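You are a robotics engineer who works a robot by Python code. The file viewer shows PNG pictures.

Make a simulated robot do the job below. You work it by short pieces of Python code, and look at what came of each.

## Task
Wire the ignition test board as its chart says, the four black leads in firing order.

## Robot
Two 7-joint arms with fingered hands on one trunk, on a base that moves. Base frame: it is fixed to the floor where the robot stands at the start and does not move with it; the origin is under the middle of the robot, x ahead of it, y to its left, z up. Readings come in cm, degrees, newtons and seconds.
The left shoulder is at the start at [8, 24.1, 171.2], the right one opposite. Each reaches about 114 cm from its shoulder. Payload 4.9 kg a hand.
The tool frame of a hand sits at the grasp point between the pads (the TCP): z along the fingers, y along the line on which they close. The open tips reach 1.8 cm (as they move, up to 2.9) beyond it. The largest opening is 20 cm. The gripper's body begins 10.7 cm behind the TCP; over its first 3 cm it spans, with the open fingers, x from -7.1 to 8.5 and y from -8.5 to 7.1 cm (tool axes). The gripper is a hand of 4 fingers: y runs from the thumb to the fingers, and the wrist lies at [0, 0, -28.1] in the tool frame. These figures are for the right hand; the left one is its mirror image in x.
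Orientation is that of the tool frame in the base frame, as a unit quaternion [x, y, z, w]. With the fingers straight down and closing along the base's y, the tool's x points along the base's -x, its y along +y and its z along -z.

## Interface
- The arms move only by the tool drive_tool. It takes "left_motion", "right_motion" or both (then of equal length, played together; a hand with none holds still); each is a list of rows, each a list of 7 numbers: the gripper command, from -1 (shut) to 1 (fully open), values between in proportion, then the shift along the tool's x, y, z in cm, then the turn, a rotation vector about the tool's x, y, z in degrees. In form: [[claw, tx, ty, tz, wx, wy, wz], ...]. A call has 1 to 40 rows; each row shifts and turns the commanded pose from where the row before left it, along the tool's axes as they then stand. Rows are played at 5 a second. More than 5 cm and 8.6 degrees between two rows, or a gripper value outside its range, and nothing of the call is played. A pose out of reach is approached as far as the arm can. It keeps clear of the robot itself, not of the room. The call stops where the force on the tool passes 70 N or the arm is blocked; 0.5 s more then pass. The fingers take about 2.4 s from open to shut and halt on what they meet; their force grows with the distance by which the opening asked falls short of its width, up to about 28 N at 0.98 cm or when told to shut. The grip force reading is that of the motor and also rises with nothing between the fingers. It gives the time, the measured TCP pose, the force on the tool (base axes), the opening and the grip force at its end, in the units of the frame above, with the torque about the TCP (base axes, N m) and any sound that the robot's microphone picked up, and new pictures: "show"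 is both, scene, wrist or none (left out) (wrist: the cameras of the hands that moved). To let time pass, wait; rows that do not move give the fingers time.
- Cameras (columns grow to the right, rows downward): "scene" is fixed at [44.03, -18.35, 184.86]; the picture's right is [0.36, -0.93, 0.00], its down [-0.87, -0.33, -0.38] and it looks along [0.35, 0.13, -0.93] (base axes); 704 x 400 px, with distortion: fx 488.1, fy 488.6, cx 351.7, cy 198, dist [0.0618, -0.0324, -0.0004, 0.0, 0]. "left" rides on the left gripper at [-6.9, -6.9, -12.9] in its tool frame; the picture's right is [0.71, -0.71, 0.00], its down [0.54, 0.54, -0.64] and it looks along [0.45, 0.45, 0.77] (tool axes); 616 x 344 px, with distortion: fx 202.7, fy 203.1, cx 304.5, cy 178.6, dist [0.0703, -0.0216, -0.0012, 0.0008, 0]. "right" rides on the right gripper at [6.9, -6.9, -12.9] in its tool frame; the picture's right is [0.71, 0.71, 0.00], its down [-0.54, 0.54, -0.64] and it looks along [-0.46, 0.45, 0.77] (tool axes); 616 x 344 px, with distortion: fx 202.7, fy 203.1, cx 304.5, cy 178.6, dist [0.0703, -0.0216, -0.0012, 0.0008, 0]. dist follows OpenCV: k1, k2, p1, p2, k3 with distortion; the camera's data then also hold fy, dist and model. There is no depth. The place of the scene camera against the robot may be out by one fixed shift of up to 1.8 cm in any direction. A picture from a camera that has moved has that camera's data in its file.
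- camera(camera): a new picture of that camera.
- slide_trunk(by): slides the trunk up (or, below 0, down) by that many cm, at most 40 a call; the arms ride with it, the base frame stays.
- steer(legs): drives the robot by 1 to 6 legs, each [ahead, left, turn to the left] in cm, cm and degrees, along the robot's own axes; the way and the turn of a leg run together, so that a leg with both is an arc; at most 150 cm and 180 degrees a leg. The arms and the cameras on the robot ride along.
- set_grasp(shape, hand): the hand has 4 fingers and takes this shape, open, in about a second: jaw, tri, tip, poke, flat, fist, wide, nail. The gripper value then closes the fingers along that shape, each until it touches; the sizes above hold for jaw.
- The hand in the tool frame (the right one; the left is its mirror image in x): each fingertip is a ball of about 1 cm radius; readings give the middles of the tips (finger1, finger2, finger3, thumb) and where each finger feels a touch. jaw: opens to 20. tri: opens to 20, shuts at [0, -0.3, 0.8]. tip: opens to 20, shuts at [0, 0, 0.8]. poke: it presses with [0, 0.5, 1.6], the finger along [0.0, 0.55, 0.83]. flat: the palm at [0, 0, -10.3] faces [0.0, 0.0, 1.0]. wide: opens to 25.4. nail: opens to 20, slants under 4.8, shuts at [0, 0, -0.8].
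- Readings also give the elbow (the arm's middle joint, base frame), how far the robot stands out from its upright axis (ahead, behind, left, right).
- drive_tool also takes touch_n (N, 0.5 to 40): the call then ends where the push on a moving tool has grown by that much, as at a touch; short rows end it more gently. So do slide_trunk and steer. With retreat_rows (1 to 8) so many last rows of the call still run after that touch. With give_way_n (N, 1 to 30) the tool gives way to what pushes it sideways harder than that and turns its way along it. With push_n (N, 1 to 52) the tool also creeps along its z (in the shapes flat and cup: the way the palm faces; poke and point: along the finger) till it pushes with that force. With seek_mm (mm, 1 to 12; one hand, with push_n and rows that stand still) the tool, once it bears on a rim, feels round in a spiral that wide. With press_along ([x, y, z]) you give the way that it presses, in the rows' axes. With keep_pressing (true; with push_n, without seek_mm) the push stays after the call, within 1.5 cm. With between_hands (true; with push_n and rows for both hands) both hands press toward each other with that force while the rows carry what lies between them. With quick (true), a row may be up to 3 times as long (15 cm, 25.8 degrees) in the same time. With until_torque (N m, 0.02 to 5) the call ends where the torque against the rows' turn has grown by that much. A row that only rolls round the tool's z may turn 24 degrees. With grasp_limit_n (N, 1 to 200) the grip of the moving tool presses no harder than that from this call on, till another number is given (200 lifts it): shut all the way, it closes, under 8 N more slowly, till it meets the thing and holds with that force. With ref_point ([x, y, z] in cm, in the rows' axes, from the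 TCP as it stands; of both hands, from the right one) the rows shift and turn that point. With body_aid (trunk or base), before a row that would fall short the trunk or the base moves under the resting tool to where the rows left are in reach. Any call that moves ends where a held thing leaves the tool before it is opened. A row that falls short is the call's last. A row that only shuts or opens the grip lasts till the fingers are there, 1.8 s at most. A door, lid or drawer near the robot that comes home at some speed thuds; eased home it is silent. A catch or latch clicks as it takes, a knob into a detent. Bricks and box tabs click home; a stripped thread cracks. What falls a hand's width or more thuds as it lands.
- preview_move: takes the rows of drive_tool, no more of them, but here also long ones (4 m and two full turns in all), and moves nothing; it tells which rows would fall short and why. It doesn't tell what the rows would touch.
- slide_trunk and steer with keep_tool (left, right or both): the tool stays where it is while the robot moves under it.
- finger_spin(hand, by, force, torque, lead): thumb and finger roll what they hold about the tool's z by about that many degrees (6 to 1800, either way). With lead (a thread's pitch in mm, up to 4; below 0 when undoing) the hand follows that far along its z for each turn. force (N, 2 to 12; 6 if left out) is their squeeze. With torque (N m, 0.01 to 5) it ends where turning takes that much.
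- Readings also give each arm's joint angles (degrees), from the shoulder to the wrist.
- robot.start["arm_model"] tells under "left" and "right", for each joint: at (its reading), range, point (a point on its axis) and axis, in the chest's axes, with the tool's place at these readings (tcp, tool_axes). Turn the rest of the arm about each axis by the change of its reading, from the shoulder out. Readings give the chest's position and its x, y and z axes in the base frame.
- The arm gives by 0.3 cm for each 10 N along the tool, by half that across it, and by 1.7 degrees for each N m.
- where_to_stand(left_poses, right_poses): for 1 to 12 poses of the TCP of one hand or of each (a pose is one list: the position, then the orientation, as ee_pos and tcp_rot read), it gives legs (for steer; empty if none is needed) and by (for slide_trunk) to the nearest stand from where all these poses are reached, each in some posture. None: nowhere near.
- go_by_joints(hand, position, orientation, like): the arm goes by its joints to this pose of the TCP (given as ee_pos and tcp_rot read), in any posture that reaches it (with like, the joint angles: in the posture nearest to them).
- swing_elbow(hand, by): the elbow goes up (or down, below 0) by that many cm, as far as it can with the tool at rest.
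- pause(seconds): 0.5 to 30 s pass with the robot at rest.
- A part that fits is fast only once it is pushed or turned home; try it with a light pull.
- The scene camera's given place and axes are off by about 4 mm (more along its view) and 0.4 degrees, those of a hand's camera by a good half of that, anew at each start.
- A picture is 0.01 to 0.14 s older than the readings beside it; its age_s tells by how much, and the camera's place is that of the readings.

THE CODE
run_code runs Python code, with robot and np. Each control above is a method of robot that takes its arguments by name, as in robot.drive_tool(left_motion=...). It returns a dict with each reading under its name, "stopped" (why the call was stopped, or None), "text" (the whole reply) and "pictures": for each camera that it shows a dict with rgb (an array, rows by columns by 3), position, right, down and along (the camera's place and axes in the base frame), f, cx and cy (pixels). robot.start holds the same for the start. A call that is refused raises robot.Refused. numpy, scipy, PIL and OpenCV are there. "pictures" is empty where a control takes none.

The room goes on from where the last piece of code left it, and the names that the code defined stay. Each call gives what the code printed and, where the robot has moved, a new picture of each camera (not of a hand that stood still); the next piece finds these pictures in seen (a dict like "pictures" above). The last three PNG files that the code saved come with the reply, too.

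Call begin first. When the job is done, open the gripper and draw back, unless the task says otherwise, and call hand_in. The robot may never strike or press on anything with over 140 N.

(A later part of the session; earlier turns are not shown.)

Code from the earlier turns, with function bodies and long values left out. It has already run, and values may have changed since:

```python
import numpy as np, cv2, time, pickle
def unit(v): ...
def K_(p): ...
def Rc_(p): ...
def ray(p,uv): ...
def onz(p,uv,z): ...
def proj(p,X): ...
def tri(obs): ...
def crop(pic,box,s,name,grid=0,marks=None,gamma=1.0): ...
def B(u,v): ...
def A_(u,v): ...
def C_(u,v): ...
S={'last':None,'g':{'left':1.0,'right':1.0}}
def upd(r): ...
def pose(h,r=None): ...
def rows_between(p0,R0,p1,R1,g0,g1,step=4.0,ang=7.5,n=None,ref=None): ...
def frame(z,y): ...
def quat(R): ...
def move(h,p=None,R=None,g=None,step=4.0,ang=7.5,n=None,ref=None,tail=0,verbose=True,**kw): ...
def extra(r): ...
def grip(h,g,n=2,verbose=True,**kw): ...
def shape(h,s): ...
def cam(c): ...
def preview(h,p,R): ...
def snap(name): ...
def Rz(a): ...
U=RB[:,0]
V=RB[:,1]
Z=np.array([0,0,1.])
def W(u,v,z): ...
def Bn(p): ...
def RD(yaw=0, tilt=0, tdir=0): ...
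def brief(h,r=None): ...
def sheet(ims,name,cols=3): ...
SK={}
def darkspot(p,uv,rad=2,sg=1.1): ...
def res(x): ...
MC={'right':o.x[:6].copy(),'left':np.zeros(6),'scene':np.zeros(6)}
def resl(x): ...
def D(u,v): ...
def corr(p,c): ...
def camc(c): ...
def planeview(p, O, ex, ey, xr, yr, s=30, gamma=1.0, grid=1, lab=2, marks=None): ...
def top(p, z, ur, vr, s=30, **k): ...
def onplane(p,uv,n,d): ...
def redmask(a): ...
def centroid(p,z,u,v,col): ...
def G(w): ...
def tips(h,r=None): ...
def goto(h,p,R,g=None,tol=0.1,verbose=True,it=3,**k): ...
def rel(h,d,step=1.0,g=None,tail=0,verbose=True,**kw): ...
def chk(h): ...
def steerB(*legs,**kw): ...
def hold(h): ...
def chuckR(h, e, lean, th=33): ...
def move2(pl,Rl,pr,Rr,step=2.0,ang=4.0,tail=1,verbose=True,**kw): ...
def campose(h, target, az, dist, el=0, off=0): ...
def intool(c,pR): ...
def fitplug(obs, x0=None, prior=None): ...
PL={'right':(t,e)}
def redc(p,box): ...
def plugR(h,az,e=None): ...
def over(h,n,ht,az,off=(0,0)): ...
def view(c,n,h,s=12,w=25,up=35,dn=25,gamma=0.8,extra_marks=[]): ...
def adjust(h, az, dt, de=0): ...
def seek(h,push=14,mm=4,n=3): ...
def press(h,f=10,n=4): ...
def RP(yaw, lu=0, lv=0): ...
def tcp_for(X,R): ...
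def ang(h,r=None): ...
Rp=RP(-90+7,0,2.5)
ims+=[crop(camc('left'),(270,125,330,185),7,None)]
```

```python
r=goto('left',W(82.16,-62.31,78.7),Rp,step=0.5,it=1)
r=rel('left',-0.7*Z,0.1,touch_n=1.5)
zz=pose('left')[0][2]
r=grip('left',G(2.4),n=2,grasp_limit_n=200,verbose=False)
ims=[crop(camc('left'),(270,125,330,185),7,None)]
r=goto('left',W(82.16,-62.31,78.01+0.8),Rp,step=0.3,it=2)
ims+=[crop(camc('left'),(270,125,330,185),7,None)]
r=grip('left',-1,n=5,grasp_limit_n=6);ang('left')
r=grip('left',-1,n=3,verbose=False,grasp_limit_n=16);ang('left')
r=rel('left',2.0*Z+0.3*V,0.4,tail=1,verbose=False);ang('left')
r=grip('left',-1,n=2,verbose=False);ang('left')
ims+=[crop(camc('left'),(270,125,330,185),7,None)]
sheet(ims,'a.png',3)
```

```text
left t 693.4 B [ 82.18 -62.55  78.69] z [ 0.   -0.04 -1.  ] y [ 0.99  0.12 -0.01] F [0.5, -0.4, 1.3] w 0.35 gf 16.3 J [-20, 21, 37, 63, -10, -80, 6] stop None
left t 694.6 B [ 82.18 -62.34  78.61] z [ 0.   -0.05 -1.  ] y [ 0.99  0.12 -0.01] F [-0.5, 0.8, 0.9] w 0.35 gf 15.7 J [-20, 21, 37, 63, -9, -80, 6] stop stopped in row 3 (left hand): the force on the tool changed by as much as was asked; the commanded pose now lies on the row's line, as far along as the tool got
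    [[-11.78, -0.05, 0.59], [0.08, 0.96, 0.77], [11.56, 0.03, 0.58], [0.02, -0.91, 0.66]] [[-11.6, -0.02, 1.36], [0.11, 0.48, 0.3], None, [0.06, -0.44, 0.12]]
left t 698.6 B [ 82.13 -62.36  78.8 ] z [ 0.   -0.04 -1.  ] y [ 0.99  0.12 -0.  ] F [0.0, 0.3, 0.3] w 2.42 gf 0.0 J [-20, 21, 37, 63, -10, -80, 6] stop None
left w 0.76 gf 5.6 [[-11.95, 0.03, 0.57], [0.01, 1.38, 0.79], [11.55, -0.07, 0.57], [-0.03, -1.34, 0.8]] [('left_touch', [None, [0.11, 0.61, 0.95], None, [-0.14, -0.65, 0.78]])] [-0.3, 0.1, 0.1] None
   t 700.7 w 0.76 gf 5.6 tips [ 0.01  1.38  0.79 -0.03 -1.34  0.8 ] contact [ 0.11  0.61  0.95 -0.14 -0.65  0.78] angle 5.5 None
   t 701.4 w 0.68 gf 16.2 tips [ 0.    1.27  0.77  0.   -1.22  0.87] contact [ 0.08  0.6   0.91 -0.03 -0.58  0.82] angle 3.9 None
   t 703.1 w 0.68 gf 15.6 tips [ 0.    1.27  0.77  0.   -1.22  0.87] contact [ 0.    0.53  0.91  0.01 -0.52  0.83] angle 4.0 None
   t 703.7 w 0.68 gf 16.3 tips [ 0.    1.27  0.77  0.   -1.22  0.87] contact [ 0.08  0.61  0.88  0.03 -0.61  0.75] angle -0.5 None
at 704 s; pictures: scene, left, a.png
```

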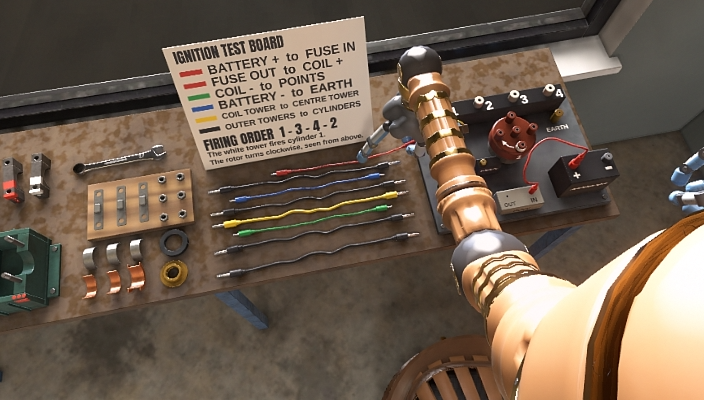

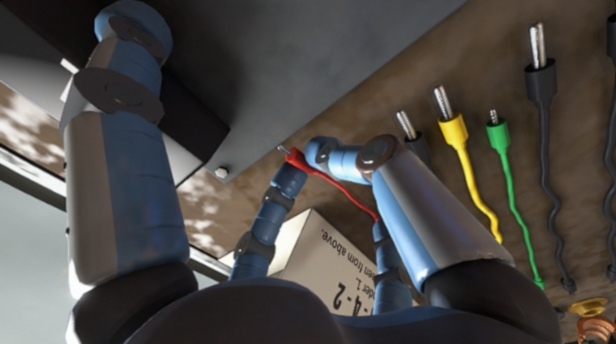

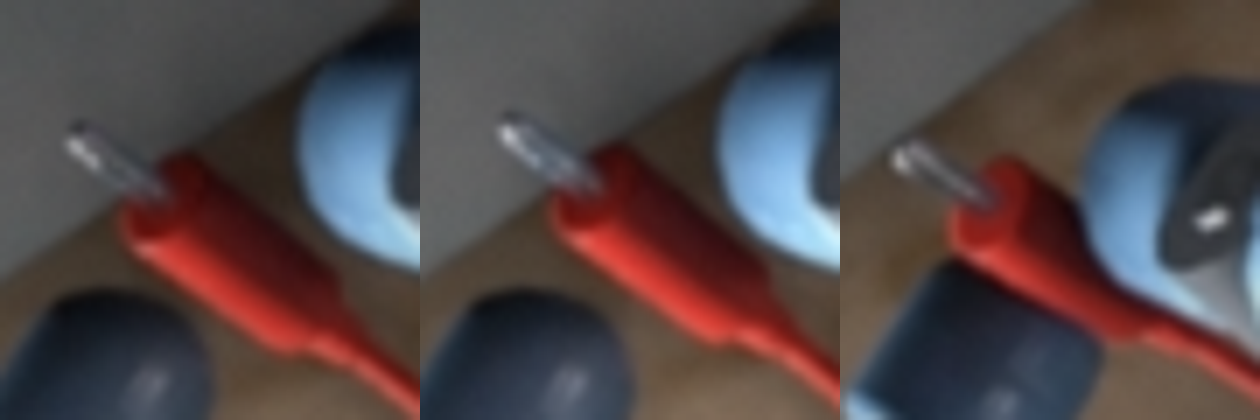

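```python
def path(h,pts,step=2.0,ang_=4.0,tail=1,**kw):
    p0,R0=pose(h);g=S['g'][h];rows=[]
    for p,R in pts:
        rows+=rows_between(p0,R0,np.array(p,float),R,g,g,step,ang_);p0,R0=np.array(p,float),R
    rows+=[[g,0,0,0,0,0,0]]*tail
    for i in range(0,len(rows),40):
        r=upd(robot.drive_tool(**{h+'_motion':rows[i:i+40]},**kw))
        if r['stopped']:break
    brief(h);extra(r);return r
r=path('left',[(W(81.5,-59,92),RP(-90,-5,8)),(W(80,-46,104),RP(-90,-12,28))],step=1.8,ang_=3);ang('left');assert not r['stopped']
r=path('left',[(W(78,-43,113),RP(-90,-15,40)),(W(72,-52,118),RP(-90,-15,45))],step=1.0,ang_=2);ang('left');assert not r['stopped']
Rk0=chuckR('right',Z,-V,30)
r=move('right',W(60,-80,108),Rk0,g=G(8))
r=move('right',W(69,-60,96),Rk0,tail=1)
r=upd(robot.pause(seconds=6));ang('left')
```

```text
left t 708.1 B [ 80.03 -46.05 103.98] z [ 0.2  -0.47 -0.86] y [0.98 0.05 0.2 ] F [-0.1, 0.4, -0.6] w 0.66 gf 15.9 J [-6, 17, 48, 101, 19, -114, -20] stop None
   t 708.1 w 0.66 gf 15.9 tips [ 0.    1.27  0.77  0.   -1.22  0.87] contact [ 0.16  0.7   0.88  0.02 -0.58  0.73] angle -1.4 None
left t 713.4 B [ 72.1  -51.75 117.92] z [ 0.23 -0.7  -0.68] y [0.97 0.09 0.23] F [-1.3, 0.1, -0.1] w 0.67 gf 16.2 J [66, 9, -31, 120, 61, -115, 11] stop None
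   t 713.4 w 0.67 gf 16.2 tips [ 0.06  1.32  0.83  0.   -1.22  0.87] contact [ 0.17  0.59  0.96  0.02 -0.6   0.79] angle 2.1 None
right t 716.2 B [ 60.05 -79.9  107.89] z [ 0.    0.5  -0.87] y [-0.71  0.61  0.35] F [-0.3, -0.8, 0.3] w 7.98 gf 0.1 J [31, 9, -54, 115, 39, -109, -106] stop None
right t 719.0 B [ 68.94 -59.88  95.99] z [ 0.    0.5  -0.87] y [-0.71  0.61  0.35] F [0.1, 0.4, 0.0] w 7.98 gf 0.1 J [0, 26, -55, 81, 44, -76, -94] stop None
   t 725.1 w 0.67 gf 15.7 tips [ 0.06  1.32  0.83  0.   -1.22  0.87] contact [ 0.1   0.62  0.88 -0.02 -0.59  0.81] angle -0.4 None
at 725 s; pictures: scene, right, left
```

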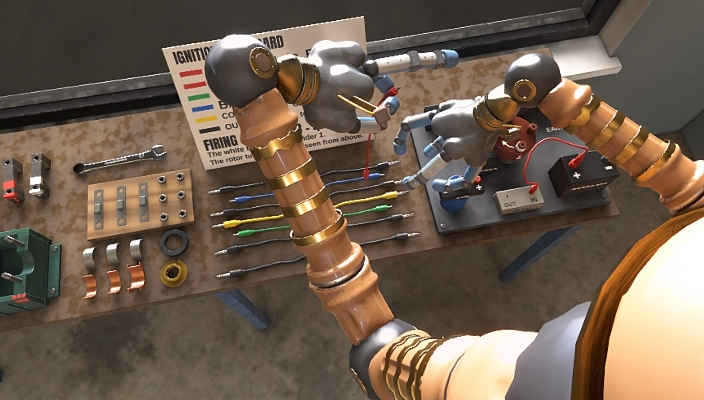

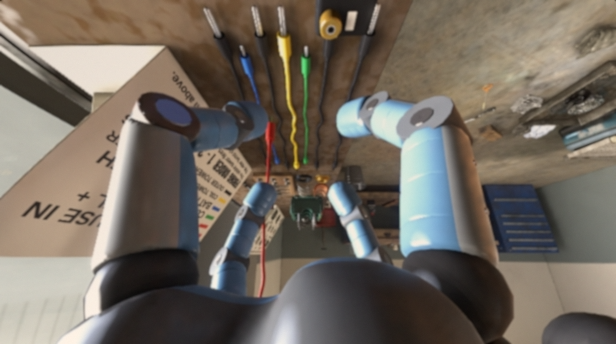

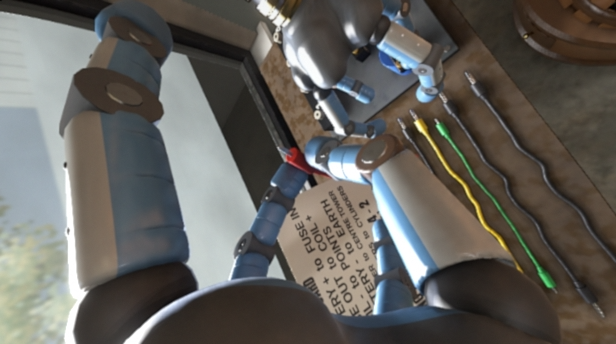

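```python
rc=corr(seen['right'],MC['right']);sc=corr(seen['scene'],MC['scene'])
g0,er=tri([(rc,(270,131)),(sc,(366,172))]);print(Bn(g0),er)
def hanglook(h,g0,az,tilt=30,back=7,w=8):
    R=chuckR(h,Z,Rz(az)@U,tilt)
    goto(h,g0+back*(Rz(az)@U)+1.0*Z-0.8*R[:,2],R,g=G(w),it=1,step=2.5)
    return pics(h,g0)
def pics(h,g0,marks=None):
    c=camc(h);sc=camc('scene');a=proj(c,g0);b=proj(sc,g0)
    sheet([crop(c,(a[0]-30,a[1]-40,a[0]+30,a[1]+45),10,None,grid=5,gamma=0.75,marks=None if marks is None else proj(c,marks)),crop(sc,(b[0]-20,b[1]-25,b[0]+20,b[1]+17),20,None,grid=5,gamma=0.75,marks=None if marks is None else proj(sc,marks))],'a.png',2)
    return c,sc
rc,sc=hanglook('right',g0,-90)
```

```text
[ 73.86 -50.19  86.35] [0.19 0.19]
right t 726.6 B [ 73.9  -57.64  88.01] z [-0.01  0.5  -0.86] y [-0.71  0.61  0.36] F [-0.1, 2.0, 0.8] w 7.98 gf 0.1 J [-10, 34, -51, 56, 52, -62, -103] stop None
at 727 s; pictures: scene, right, a.png
```

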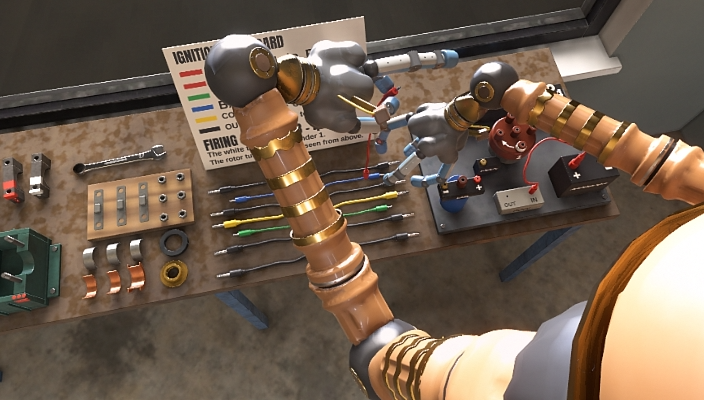

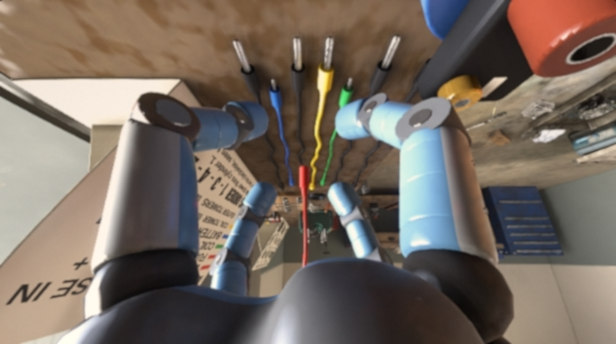

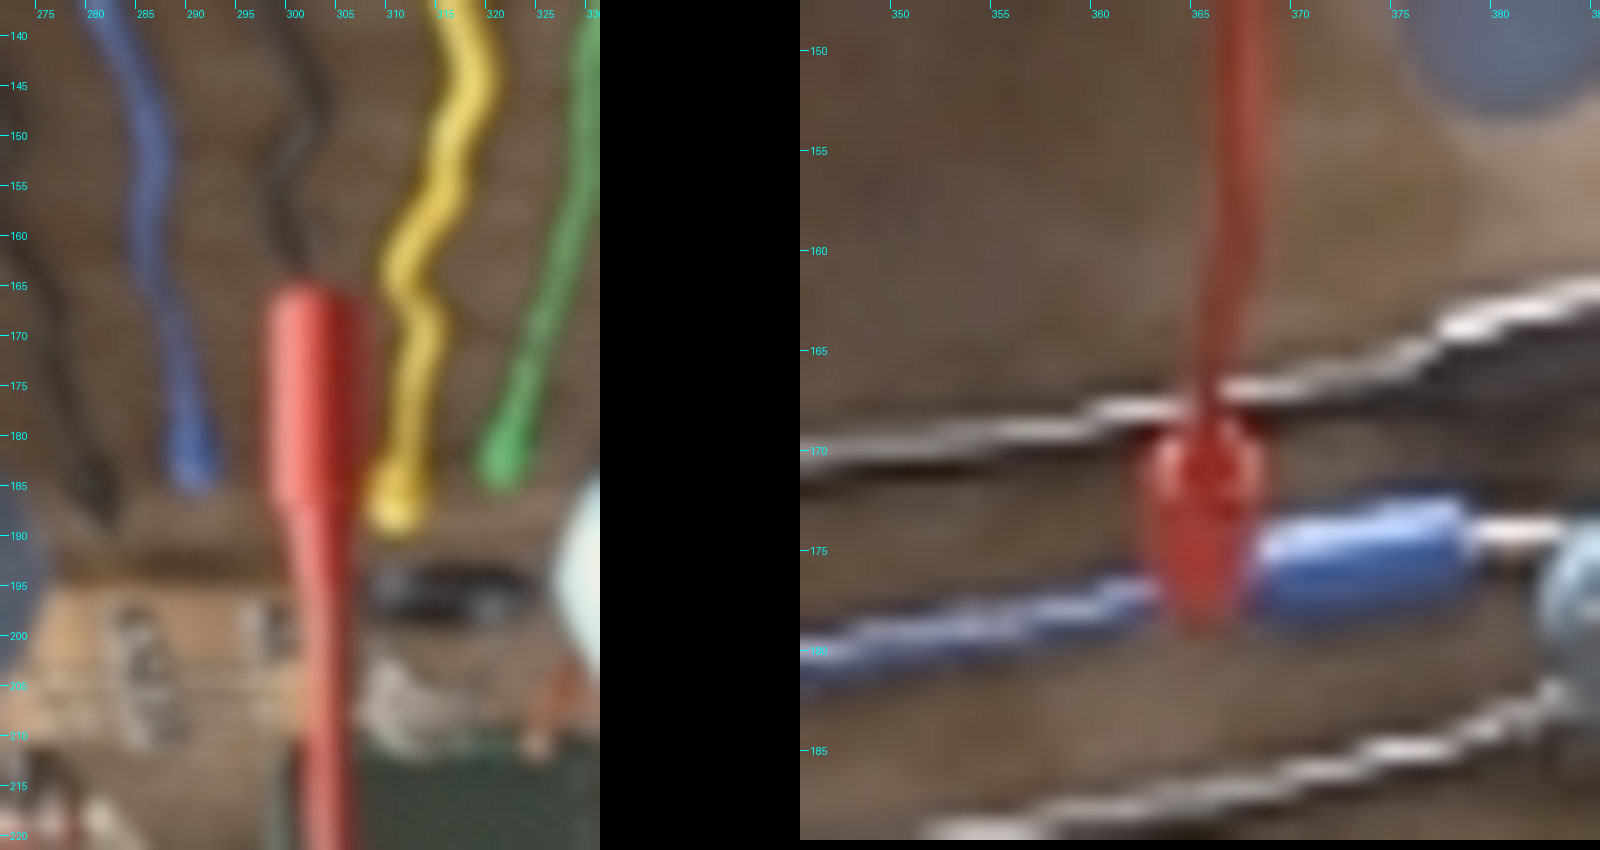

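```python
PIN={'LV':1.35,'HT':2.8};BODY=2.75
def fithang(c,sc,cf,cr,sf,sr,kind='LV',more=[]):
    a=PIN[kind];ob=[(c,cf,a),(c,cr,a+BODY),(sc,sf,a),(sc,sr,a+BODY)]+more
    g=tri([(c,cf),(sc,sf)])[0]
    t,e,f=fitplug(ob,x0=(g-a*Z,Z));print('front',Bn(t+a*e),'e',Bn(e),f);return t+a*e,e
def ring(h,F,e,az,tilt=30,s=1.75,w=5.0):
    R=chuckR(h,Z,Rz(az)@U,tilt);print('rel',R.T@e,np.degrees(np.arccos(-e@R[:,2])).round(1))
    P=F+s*e-0.8*R[:,2]
    move(h,P+2.5*(Rz(az)@U),R,g=G(w),step=1.5,verbose=False)
    goto(h,P,R,step=0.8,it=2)
    r=grip(h,G(2.6),n=3,verbose=False,grasp_limit_n=200)
    return ownview(h,R.T@e,s)
def ownview(h,et,s=1.75,name='a.png'):
    c=camc(h);o=intool(c,pose(h));c0=np.array([0,0,0.8])
    im=crop(c,(270,115,340,205),9,None,grid=10,gamma=0.7,marks=proj(o,[c0-s*et,c0,c0+(BODY-s)*et]))
    print('want front/rear rows',proj(o,[c0-s*et,c0+(BODY-s)*et])[:,1],'px/cm',np.linalg.norm(np.diff(proj(o,[c0,c0+et]),axis=0)).round(1))
    if name:im.save(name)
    return im
F,e=fithang(rc,sc,(302.6,166.3),(303.2,187.3),(365.4,176),(365.7,170.7),more=[(rc,(303.9,196),None)])
im=ring('right',F,e,-90)
```

```text
front [ 73.84 -50.02  84.81] e [-0.03 -0.01  1.  ] [-0.23 -0.23  0.43  0.39 -0.18 -0.    0.38  0.81 -0.61]
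rel [-0.32  0.37 -0.87] 29.5
right t 729.3 B [ 73.87 -50.43  87.26] z [ 0.01  0.5  -0.87] y [-0.71  0.62  0.35] F [-0.4, -0.8, -0.1] w 5.09 gf 0.1 J [-22, 40, -49, 44, 55, -56, -101] stop None
want front/rear rows [142.96 171.25] px/cm 10.6
at 732 s; pictures: scene, right, a.png
```

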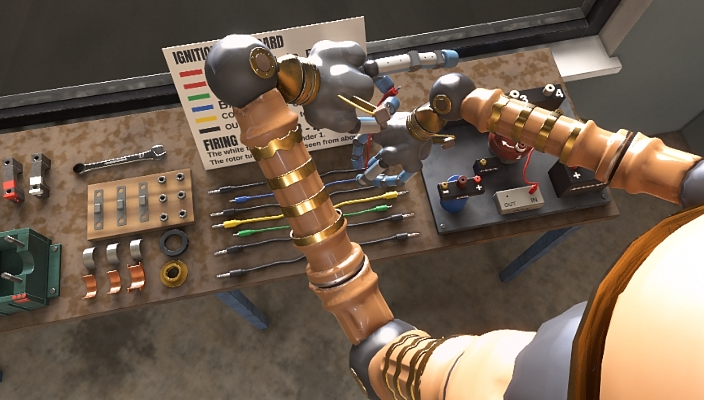

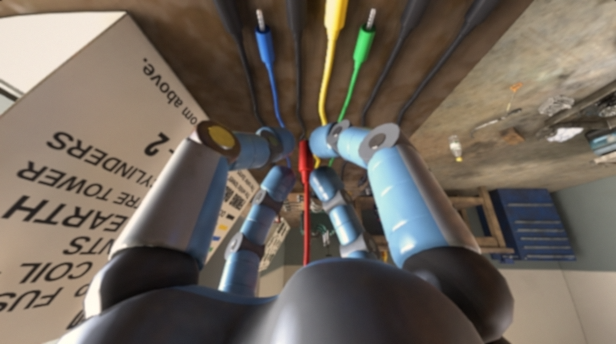

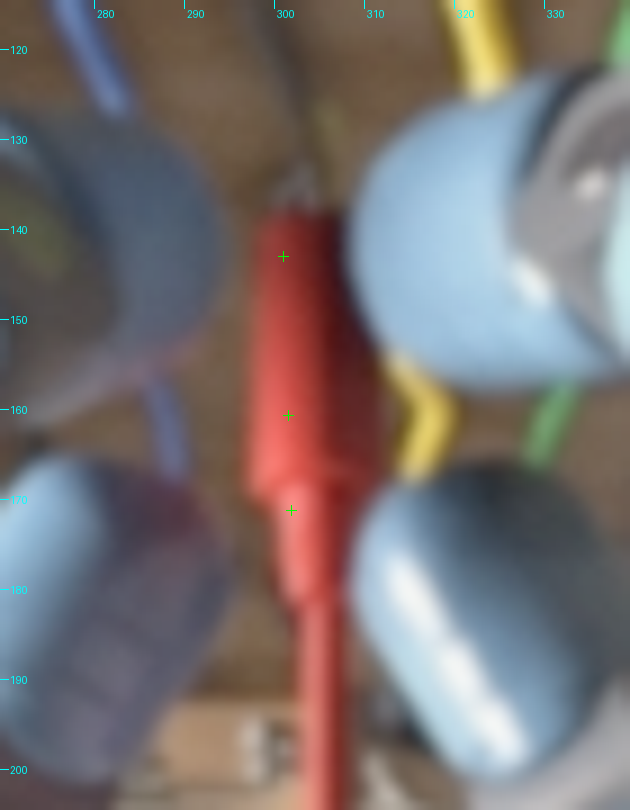

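```python
def touchfit(h,n=5):
    T=[];F=[]
    for i in range(n):
        r=upd(robot.pause(seconds=0.5));t=r.get(h+'_touch') or [None]*4
        T.append([x if x is not None else [np.nan]*3 for x in t]);F.append(r[h+'_fingertips'])
    T=np.array(T,float);ok=~np.isnan(T[...,0]).all(0);F=np.mean(F,0);Tm=np.array([np.nanmean(T[:,i],0) if ok[i] else [np.nan]*3 for i in range(4)])
    N=(Tm-F)[ok];N/=np.linalg.norm(N,axis=1)[:,None]
    e=np.linalg.svd(N)[2][-1];e=-e*np.sign(e[2])
    c=(Tm[ok]+N*0.55).mean(0)
    print(h,'touching',ok,'gf',r[h+'_grip_force'],'tips',F.ravel(),'\n   centre',c,'e',e,'tilt',np.degrees(np.arccos(-e[2])).round(1));return c,e
def chuck(h,ws=(1.6,1.1,0.7)):
    for w in ws: r=grip(h,G(w),n=3,verbose=False,grasp_limit_n=200)
    return touchfit(h)
r=rel('right',W(-0.25,0,-0.1),1,tail=2,verbose=False)
c,e=chuck('right')
im=ownview('right',e)
```

```text
right touching [ True  True  True  True] gf 27.8 tips [ 1.19  0.03  0.49  0.09  1.2   0.38 -1.27 -0.06  0.36  0.04 -1.28  0.5 ] 
   centre [-0.05 -0.16  0.49] e [-0.17  0.14 -0.98] tilt 12.6
want front/rear rows [147.18 170.36] px/cm 8.9
at 740 s; pictures: scene, right, a.png
```

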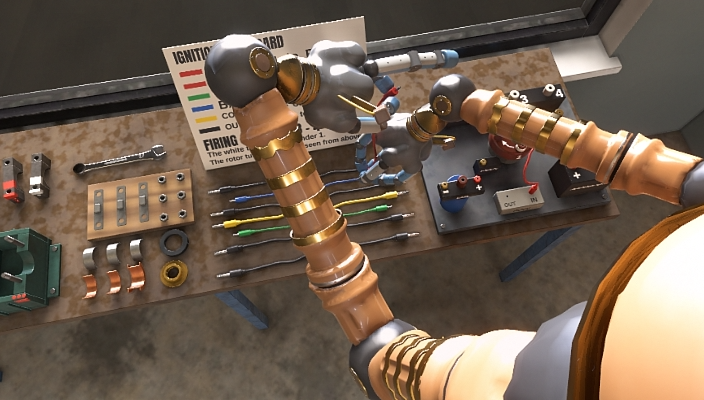

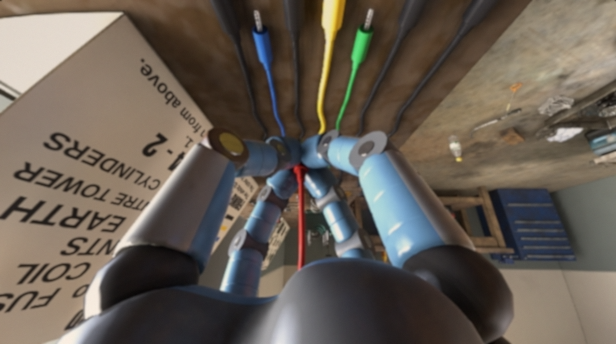

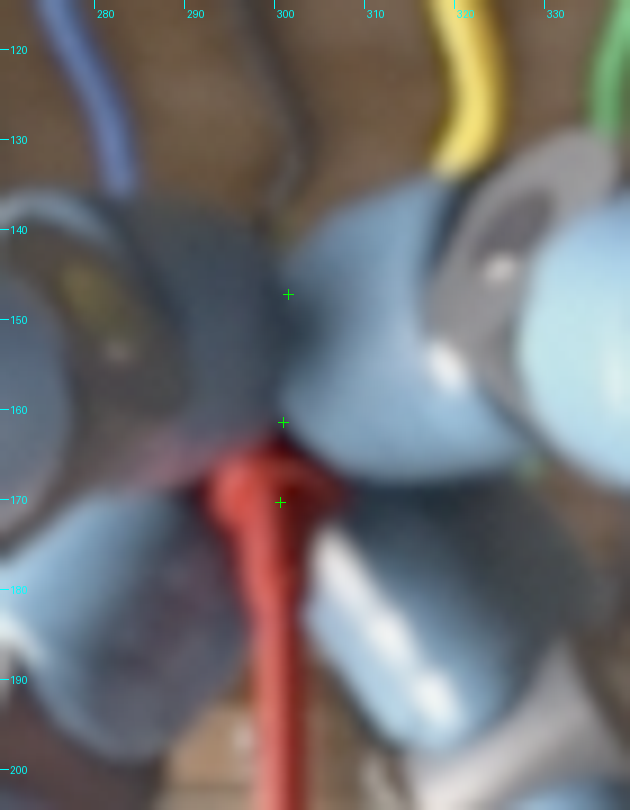

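```python
PL['right']=(c-(1.35+2.15)*e,e)
def handoff(zr=115,drop=20):
    pl,Rl=pose('left');pr,Rr=pose('right')
    r=move2(W(70,-36,pl[2]-8),RP(-130,-10,35),W(71,-50,pr[2]+4),None,verbose=False);ang('left');assert not r['stopped']
    r=move2(W(69,-31,zr-11),RP(-180,-10,25),W(70,-50,zr-4),RD(45,15,-90),verbose=False);ang('left');assert not r['stopped']
    r=move2(W(68,-36,zr-drop),RP(-225,-10,25),W(70,-49,zr),RD(45,8,-90));ang('left');chk('right')
handoff()
```

```text
t 742.6 w 0.67 gf 15.3 tips [ 0.01  1.23  0.81  0.   -1.22  0.87] contact [ 0.06  0.61  0.87  0.01 -0.58  0.81] angle 0.0 None
   t 746.0 w 0.67 gf 15.8 tips [ 0.01  1.23  0.81  0.   -1.22  0.87] contact [ 0.05  0.58  0.85  0.07 -0.61  0.84] angle 0.5 None
left t 749.2 B [ 68.06 -36.01  94.91] z [ 0.17 -0.42 -0.89] y [-0.72 -0.67  0.17] F [0.5, -0.6, -0.2] w 0.67 gf 15.8 J [97, 3, -52, 102, 31, -107, -159] stop None
right t 749.2 B [ 69.9  -48.96 115.04] z [-0.    0.14 -0.99] y [-0.71  0.7   0.1 ] F [-0.1, 0.4, 0.2] w 1.94 gf 27.9 J [-22, 53, -54, 74, 46, -99, -68] stop None
   t 749.2 w 0.67 gf 15.8 tips [ 0.01  1.23  0.81  0.   -1.22  0.87] contact [ 0.09  0.58  0.99 -0.05 -0.61  0.81] angle 5.4 None
    right [[1.18, -0.01, 0.5], [0.11, 1.2, 0.4], [-1.29, -0.01, 0.41], [0.04, -1.28, 0.5]] [[0.6, -0.03, 0.52], [0.01, 0.49, 0.44], [-0.61, -0.08, 0.47], [0.06, -0.7, 0.61]]
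at 749 s; pictures: scene, right, left
```

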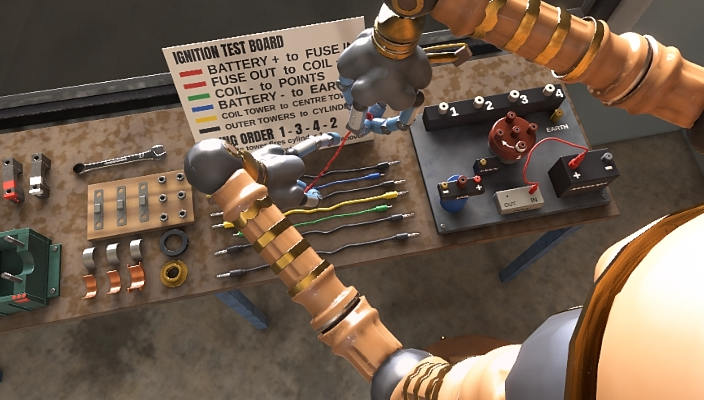

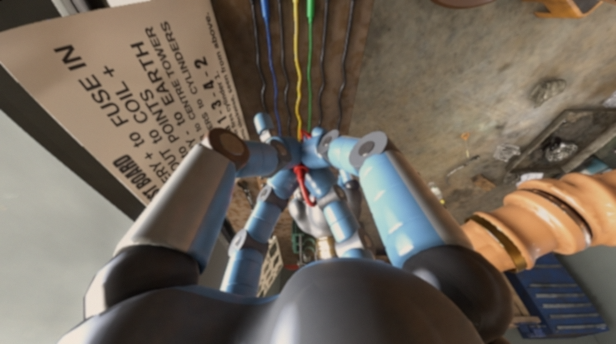

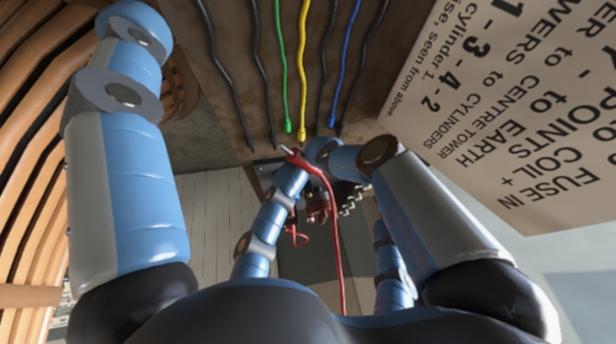

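```python
def letgo(az=120):
    grip('left',G(5),n=2,grasp_limit_n=200,verbose=False)
    pl,Rl=pose('left')
    r=move('left',pl+W(-3,10,1),chuckR('left',Z,Rz(az)@U,28),verbose=False)
    shape('left','jaw');grip('left',G(8),verbose=False)
    r=upd(robot.pause(seconds=6));brief('left');chk('right')
letgo()
g0=pose('right')[0]+W(0,5,-22.5)
lc,sc=pics('left',g0)
```

```text
left t 765.9 B [ 65.21 -25.93  96.05] z [ 0.23 -0.42 -0.88] y [-0.31 -0.89  0.34] F [0.8, 0.5, 0.4] w 7.97 gf 0.0 J [94, 8, -38, 98, 34, -109, -138] stop None
    right [[1.18, -0.01, 0.5], [0.11, 1.2, 0.4], [-1.29, -0.01, 0.41], [0.04, -1.28, 0.5]] [[0.51, -0.11, 0.56], [0.05, 0.49, 0.44], [-0.66, -0.11, 0.51], [0.08, -0.71, 0.65]]
at 766 s; pictures: scene, left, a.png
```

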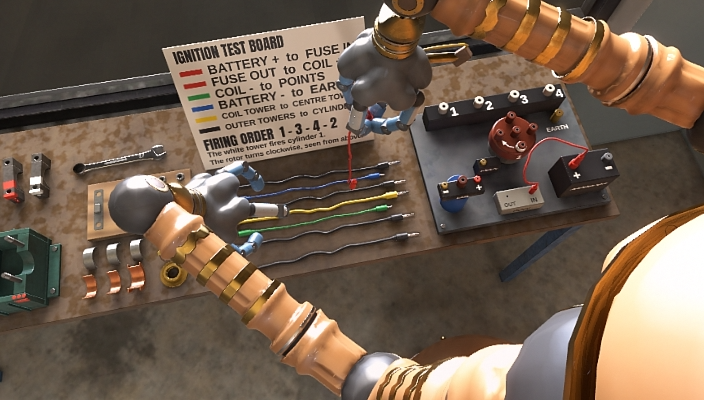

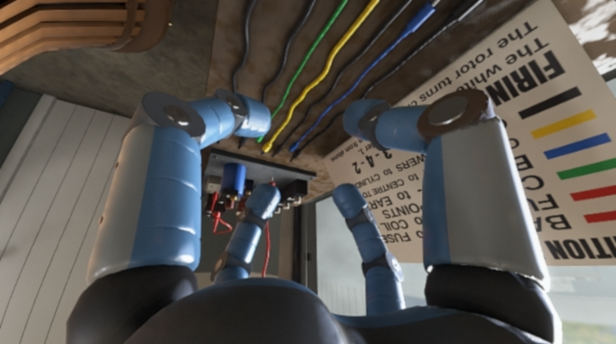

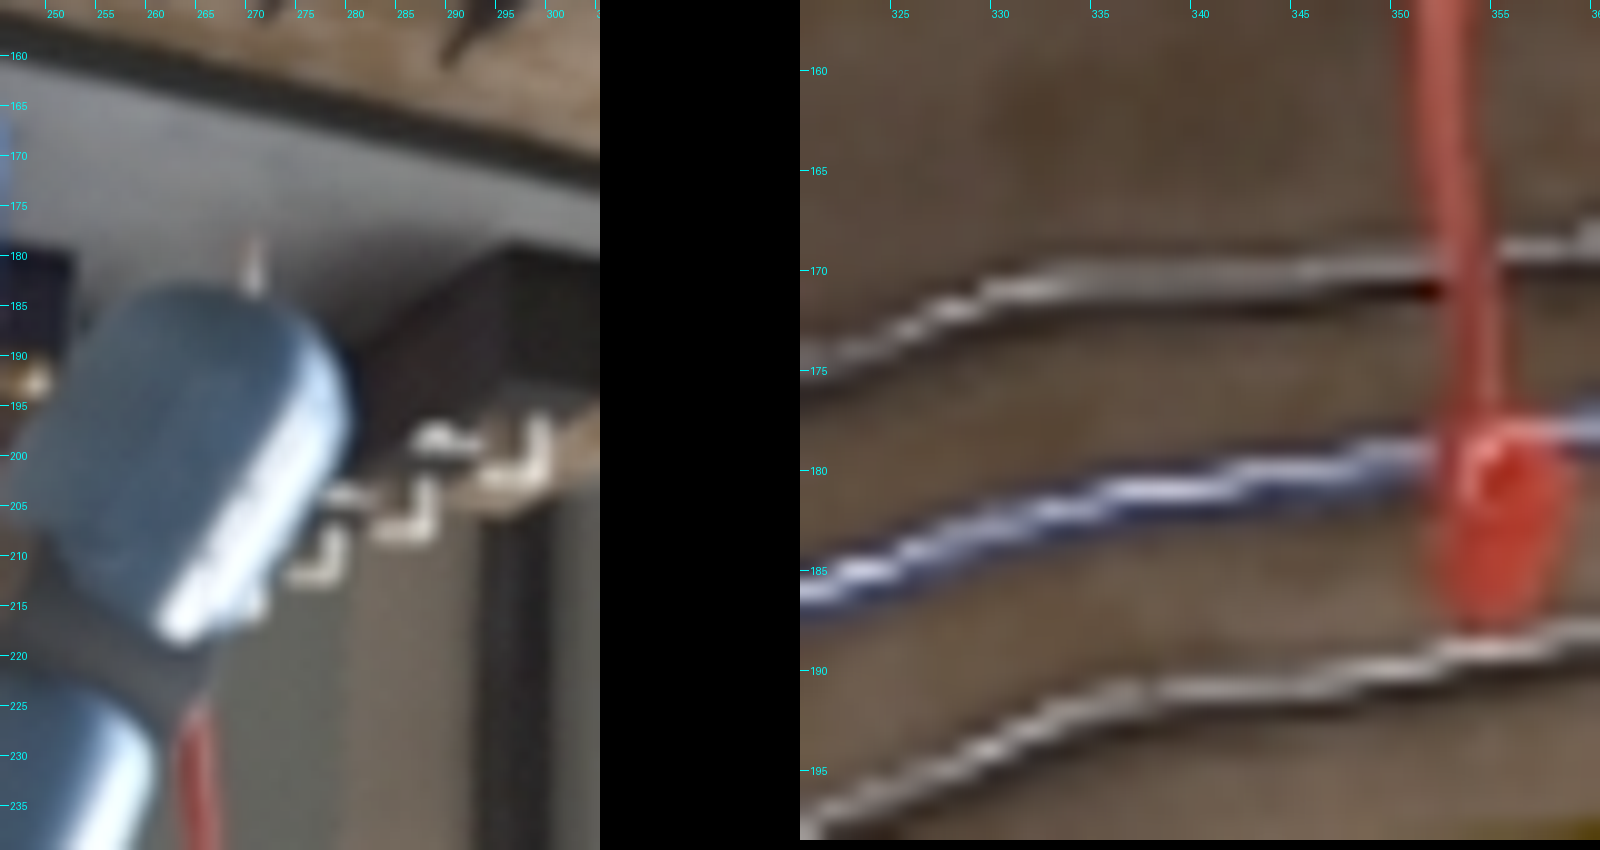

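```python
g0,er=tri([(lc,(269.5,192)),(sc,(355.4,183))]);print(Bn(g0),er)
lc,sc=hanglook('left',g0,120,tilt=30)
```

```text
[ 69.76 -46.93  91.24] [0.04 0.04]
left t 771.4 B [ 66.12 -40.74  92.94] z [ 0.25 -0.43 -0.87] y [-0.3  -0.89  0.35] F [0.1, 0.7, 1.0] w 7.98 gf 0.0 J [89, -7, -38, 106, 26, -104, -137] stop None
at 771 s; pictures: scene, left, a.png
```

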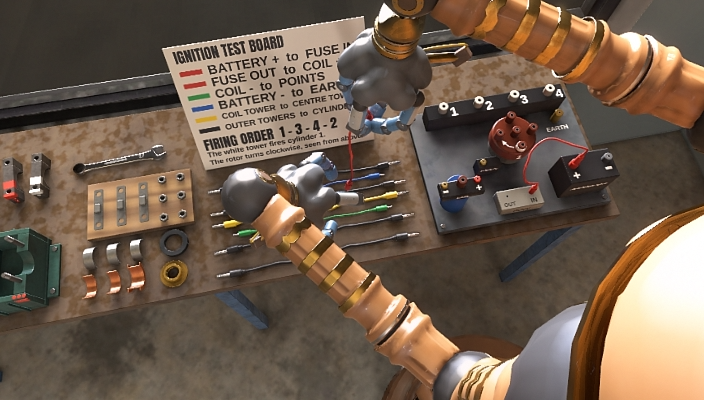

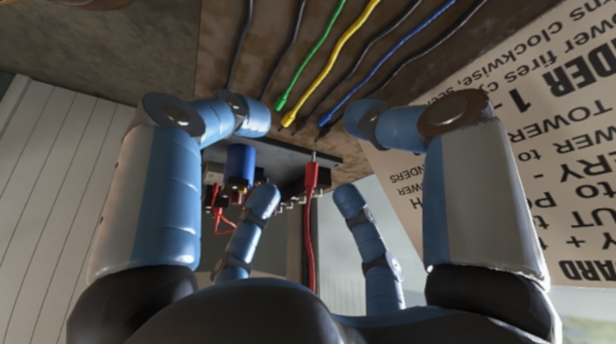

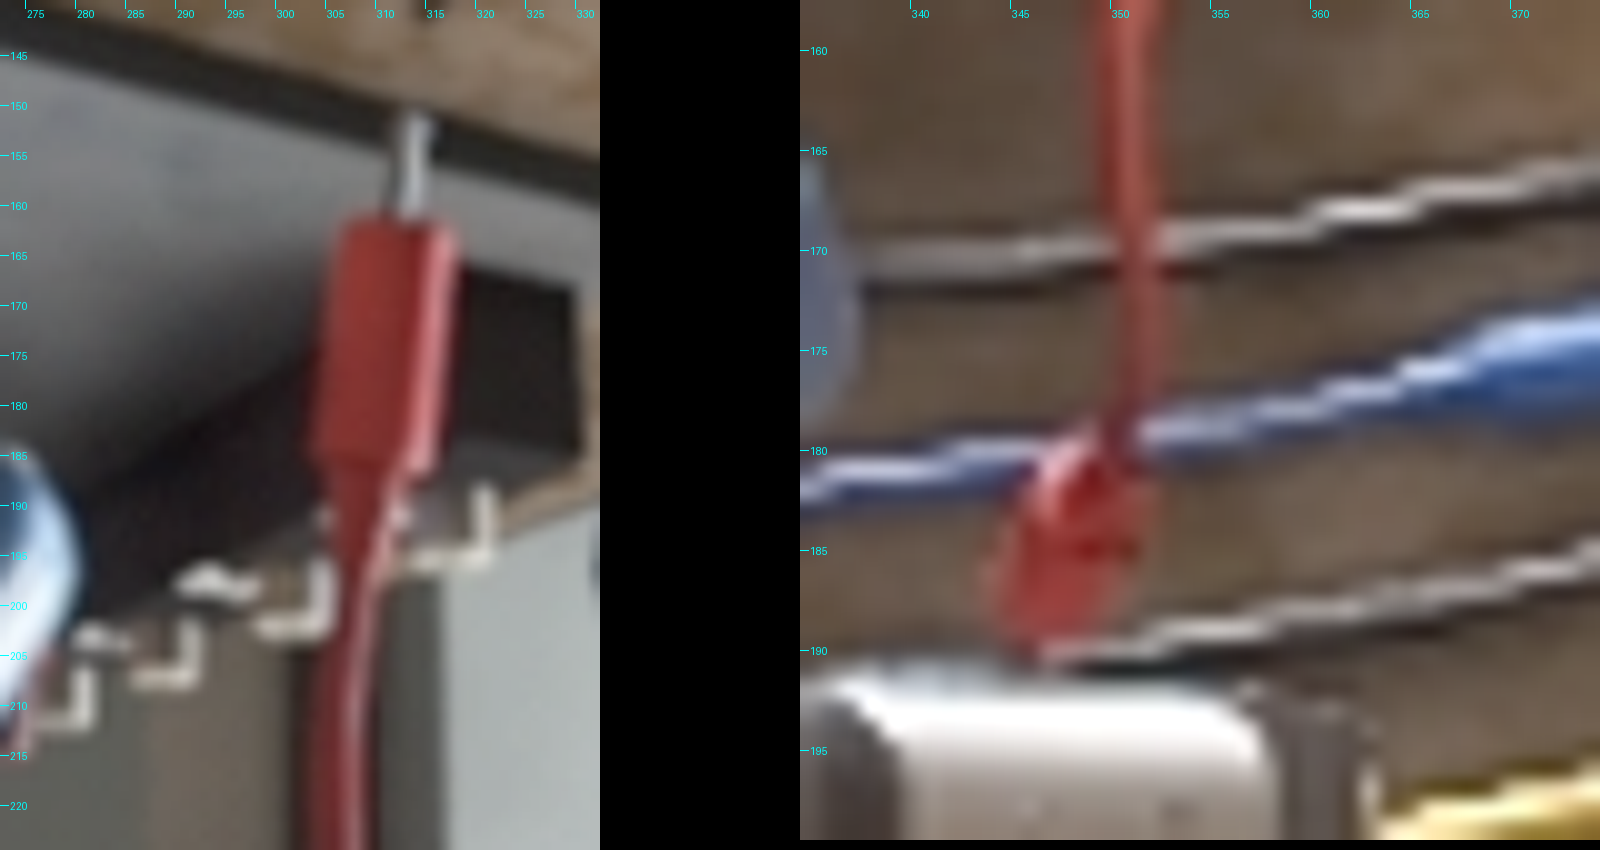

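```python
F,e=fithang(lc,sc,(312.1,162.3),(309.7,186),(346.8,187.2),(348.7,182.6),more=[(lc,(313.4,151),0)])
im=ring('left',F,e,125,tilt=28,s=1.7)
```

```text
front [ 69.81 -45.1   89.73] e [-0.06 -0.13  0.99] [-0.04 -0.35 -0.9  -0.18 -0.21 -0.46 -0.94 -1.39 -0.13  0.1 ]
rel [ 0.29  0.46 -0.84] 32.6
left t 775.2 B [ 69.47 -44.96  92.05] z [ 0.27 -0.38 -0.88] y [-0.22 -0.92  0.33] F [0.8, -0.8, -0.6] w 4.9 gf 0.1 J [85, -8, -42, 106, 22, -97, -127] stop None
want front/rear rows [144.69 174.98] px/cm 11.4
at 777 s; pictures: scene, left, a.png
```

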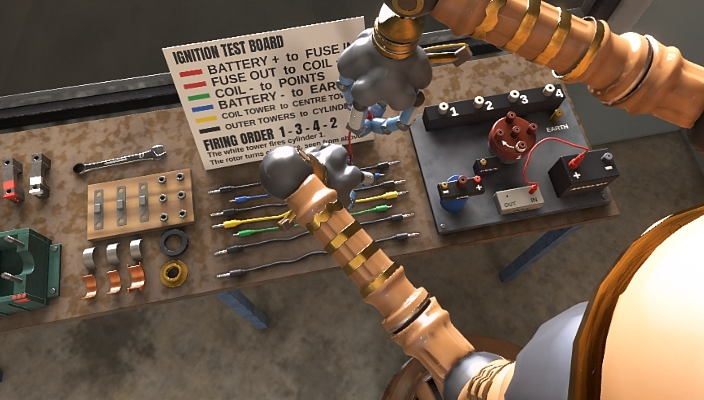

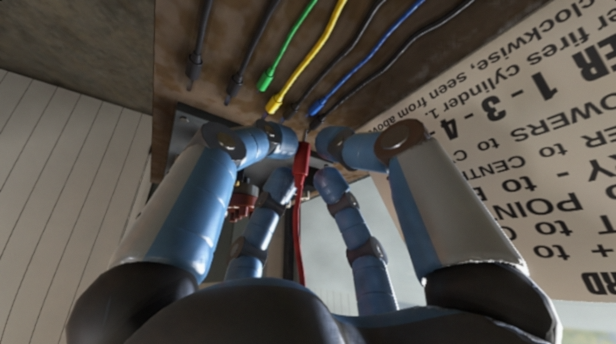

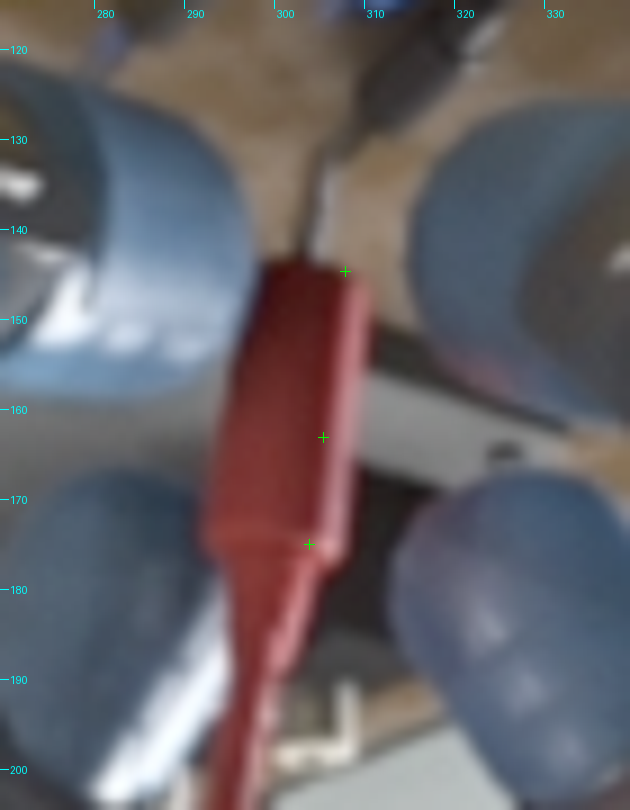

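```python
def centre(h,dcol,drow):
    # plug seen dcol px right of, drow px below the marks
    p,R=pose(h);right=R@(np.array([.7071,.7071,0]) if h=='right' else np.array([.7071,-.7071,0]))
    return rel(h,right*dcol/12.2+Z*drow/11.0,1,tail=2,verbose=False)
centre('left',-4,1)
c,e=chuck('left')
im=ownview('left',e)
```

```text
left touching [ True  True  True  True] gf 26.3 tips [-1.28 -0.04  0.56  0.01  1.17  0.51  1.29  0.03  0.54  0.02 -1.39  0.57] 
   centre [-0.01 -0.08  0.53] e [ 0.21  0.19 -0.96] tilt 16.3
want front/rear rows [146.57 172.35] px/cm 9.9
at 784 s; pictures: scene, left, a.png
```

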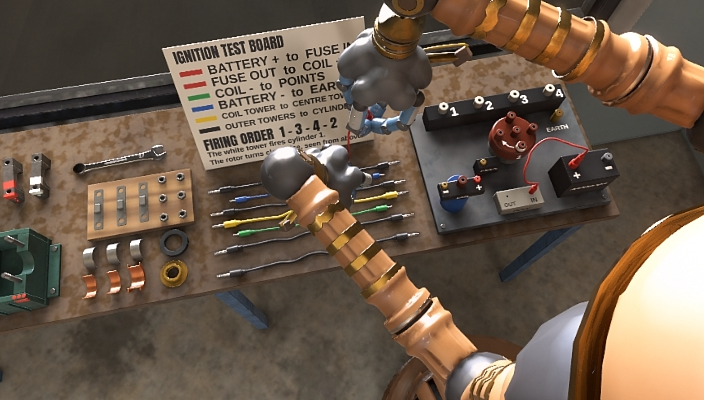

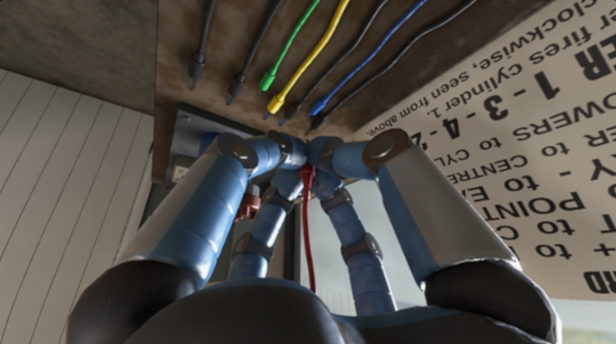

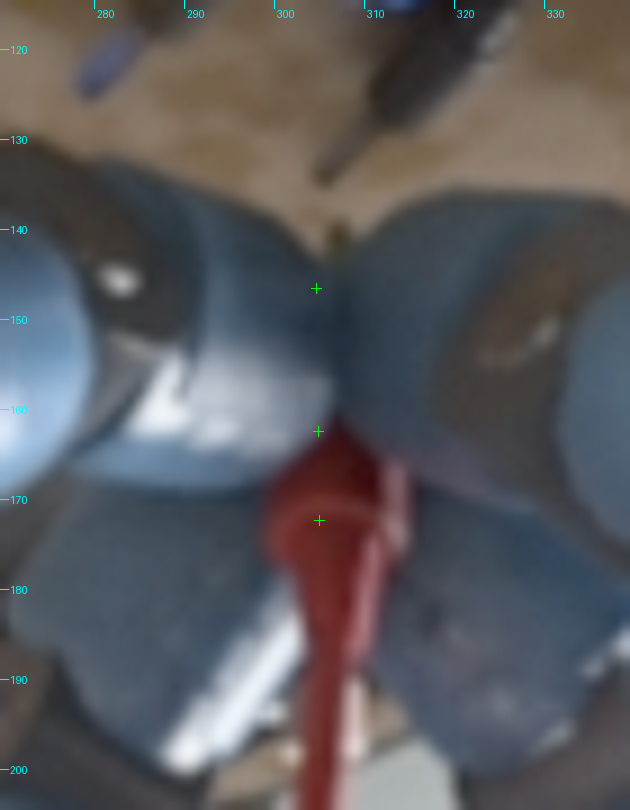

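```python
PL['left']=(c-(1.35+1.88)*e,e)
def view(c,n,h,s=12,w=25,up=35,dn=25,gamma=0.7,kind='LV'):
    p,R=pose(h);t,e=PL[h];a=proj(c,SK[n]);mk=proj(c,[SK[n],p+R@t,p+R@(t+PIN[kind]*e)])
    print(n,'marks',mk.ravel(),'px/cm',round(203/((SK[n]-c['position'])@c['along']),2),'right az',round(np.degrees(np.arctan2(*Bn(c['right'])[[1,0]]))))
    return crop(c,(a[0]-w,a[1]-dn,a[0]+w,a[1]+up),s,None,grid=5,marks=mk,gamma=gamma)
def both(n,h,kind='LV',up=42,dn=13):
    o='left' if h=='right' else 'right'
    sheet([view(camc(o),n,h,up=up,dn=dn,s=14,w=22,kind=kind),view(camc(h),n,h,up=up-10,dn=dn+10,s=14,w=22,kind=kind)],'a.png',2)
pR_,RR_=over('right','OUT',1.0,-130);pL_,RL_=campose('left',SK['OUT']+0.5*Z,142,27,12,22);print(Bn(pR_),Bn(pL_))
r=move2(W(64,-44,102),chuckR('left',Z,Rz(130)@U,30),W(68,-60,108),plugR('right',-110),verbose=False)
r=move2(pL_+W(-1,4,12),chuckR('left',Z,Rz(140)@U,45),pR_+W(-3,0,18),RR_);chk('left');chk('right')
r=move2(pL_,RL_,pR_+W(-1,0,3),RR_,step=1.5)
goto('right',pR_,RR_,step=1)
both('OUT','right')
```

```text
[ 64.45 -80.87  86.17] [ 56.43 -74.57  89.29]
left t 790.3 B [ 55.41 -70.52 101.49] z [ 0.54 -0.45 -0.71] y [-0.07 -0.87  0.5 ] F [0.0, -0.6, -1.2] w 1.6 gf 25.8 J [79, -59, -27, 135, 21, -81, -140] stop None
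right t 790.3 B [ 61.33 -80.88 104.14] z [ 0.16  0.15 -0.98] y [-0.1   0.99  0.14] F [-0.3, -0.1, -0.7] w 1.93 gf 28.5 J [29, 9, -65, 116, 13, -108, -65] stop None
    left [[-1.15, 0.01, 0.59], [0.01, 1.17, 0.51], [1.28, -0.03, 0.47], [0.02, -1.39, 0.57]] [[-0.58, -0.01, 0.56], [-0.01, 0.5, 0.48], [0.55, 0.02, 0.37], [0.03, -0.7, 0.71]]
    right [[1.18, -0.01, 0.5], [0.14, 1.13, 0.5], [-1.29, -0.01, 0.41], [0.04, -1.28, 0.5]] [[0.54, -0.06, 0.48], [-0.01, 0.54, 0.43], [-0.66, -0.11, 0.4], [0.0, -0.77, 0.55]]
left t 792.9 B [ 56.5  -74.62  89.19] z [ 0.68 -0.53 -0.5 ] y [-0.15 -0.77  0.62] F [0.9, 0.8, -0.1] w 1.6 gf 26.2 J [78, -51, -19, 108, 48, -69, -159] stop None
right t 792.9 B [ 63.61 -80.99  89.02] z [ 0.16  0.16 -0.98] y [-0.1   0.99  0.14] F [-0.4, 0.4, 0.6] w 1.93 gf 28.3 J [31, 4, -64, 97, 9, -87, -73] stop None
right t 794.7 B [ 64.42 -80.83  86.11] z [ 0.16  0.16 -0.98] y [-0.1   0.99  0.14] F [-0.1, -0.9, -0.1] w 1.93 gf 28.4 J [32, 6, -67, 92, 10, -83, -72] stop None
OUT marks [305.47  91.72 305.58  99.96 305.49 111.66] px/cm 8.12 right az 52
OUT marks [301.89 126.99 302.25 133.57 301.85 143.41] px/cm 10.19 right az 140
at 795 s; pictures: scene, right, left, a.png
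```

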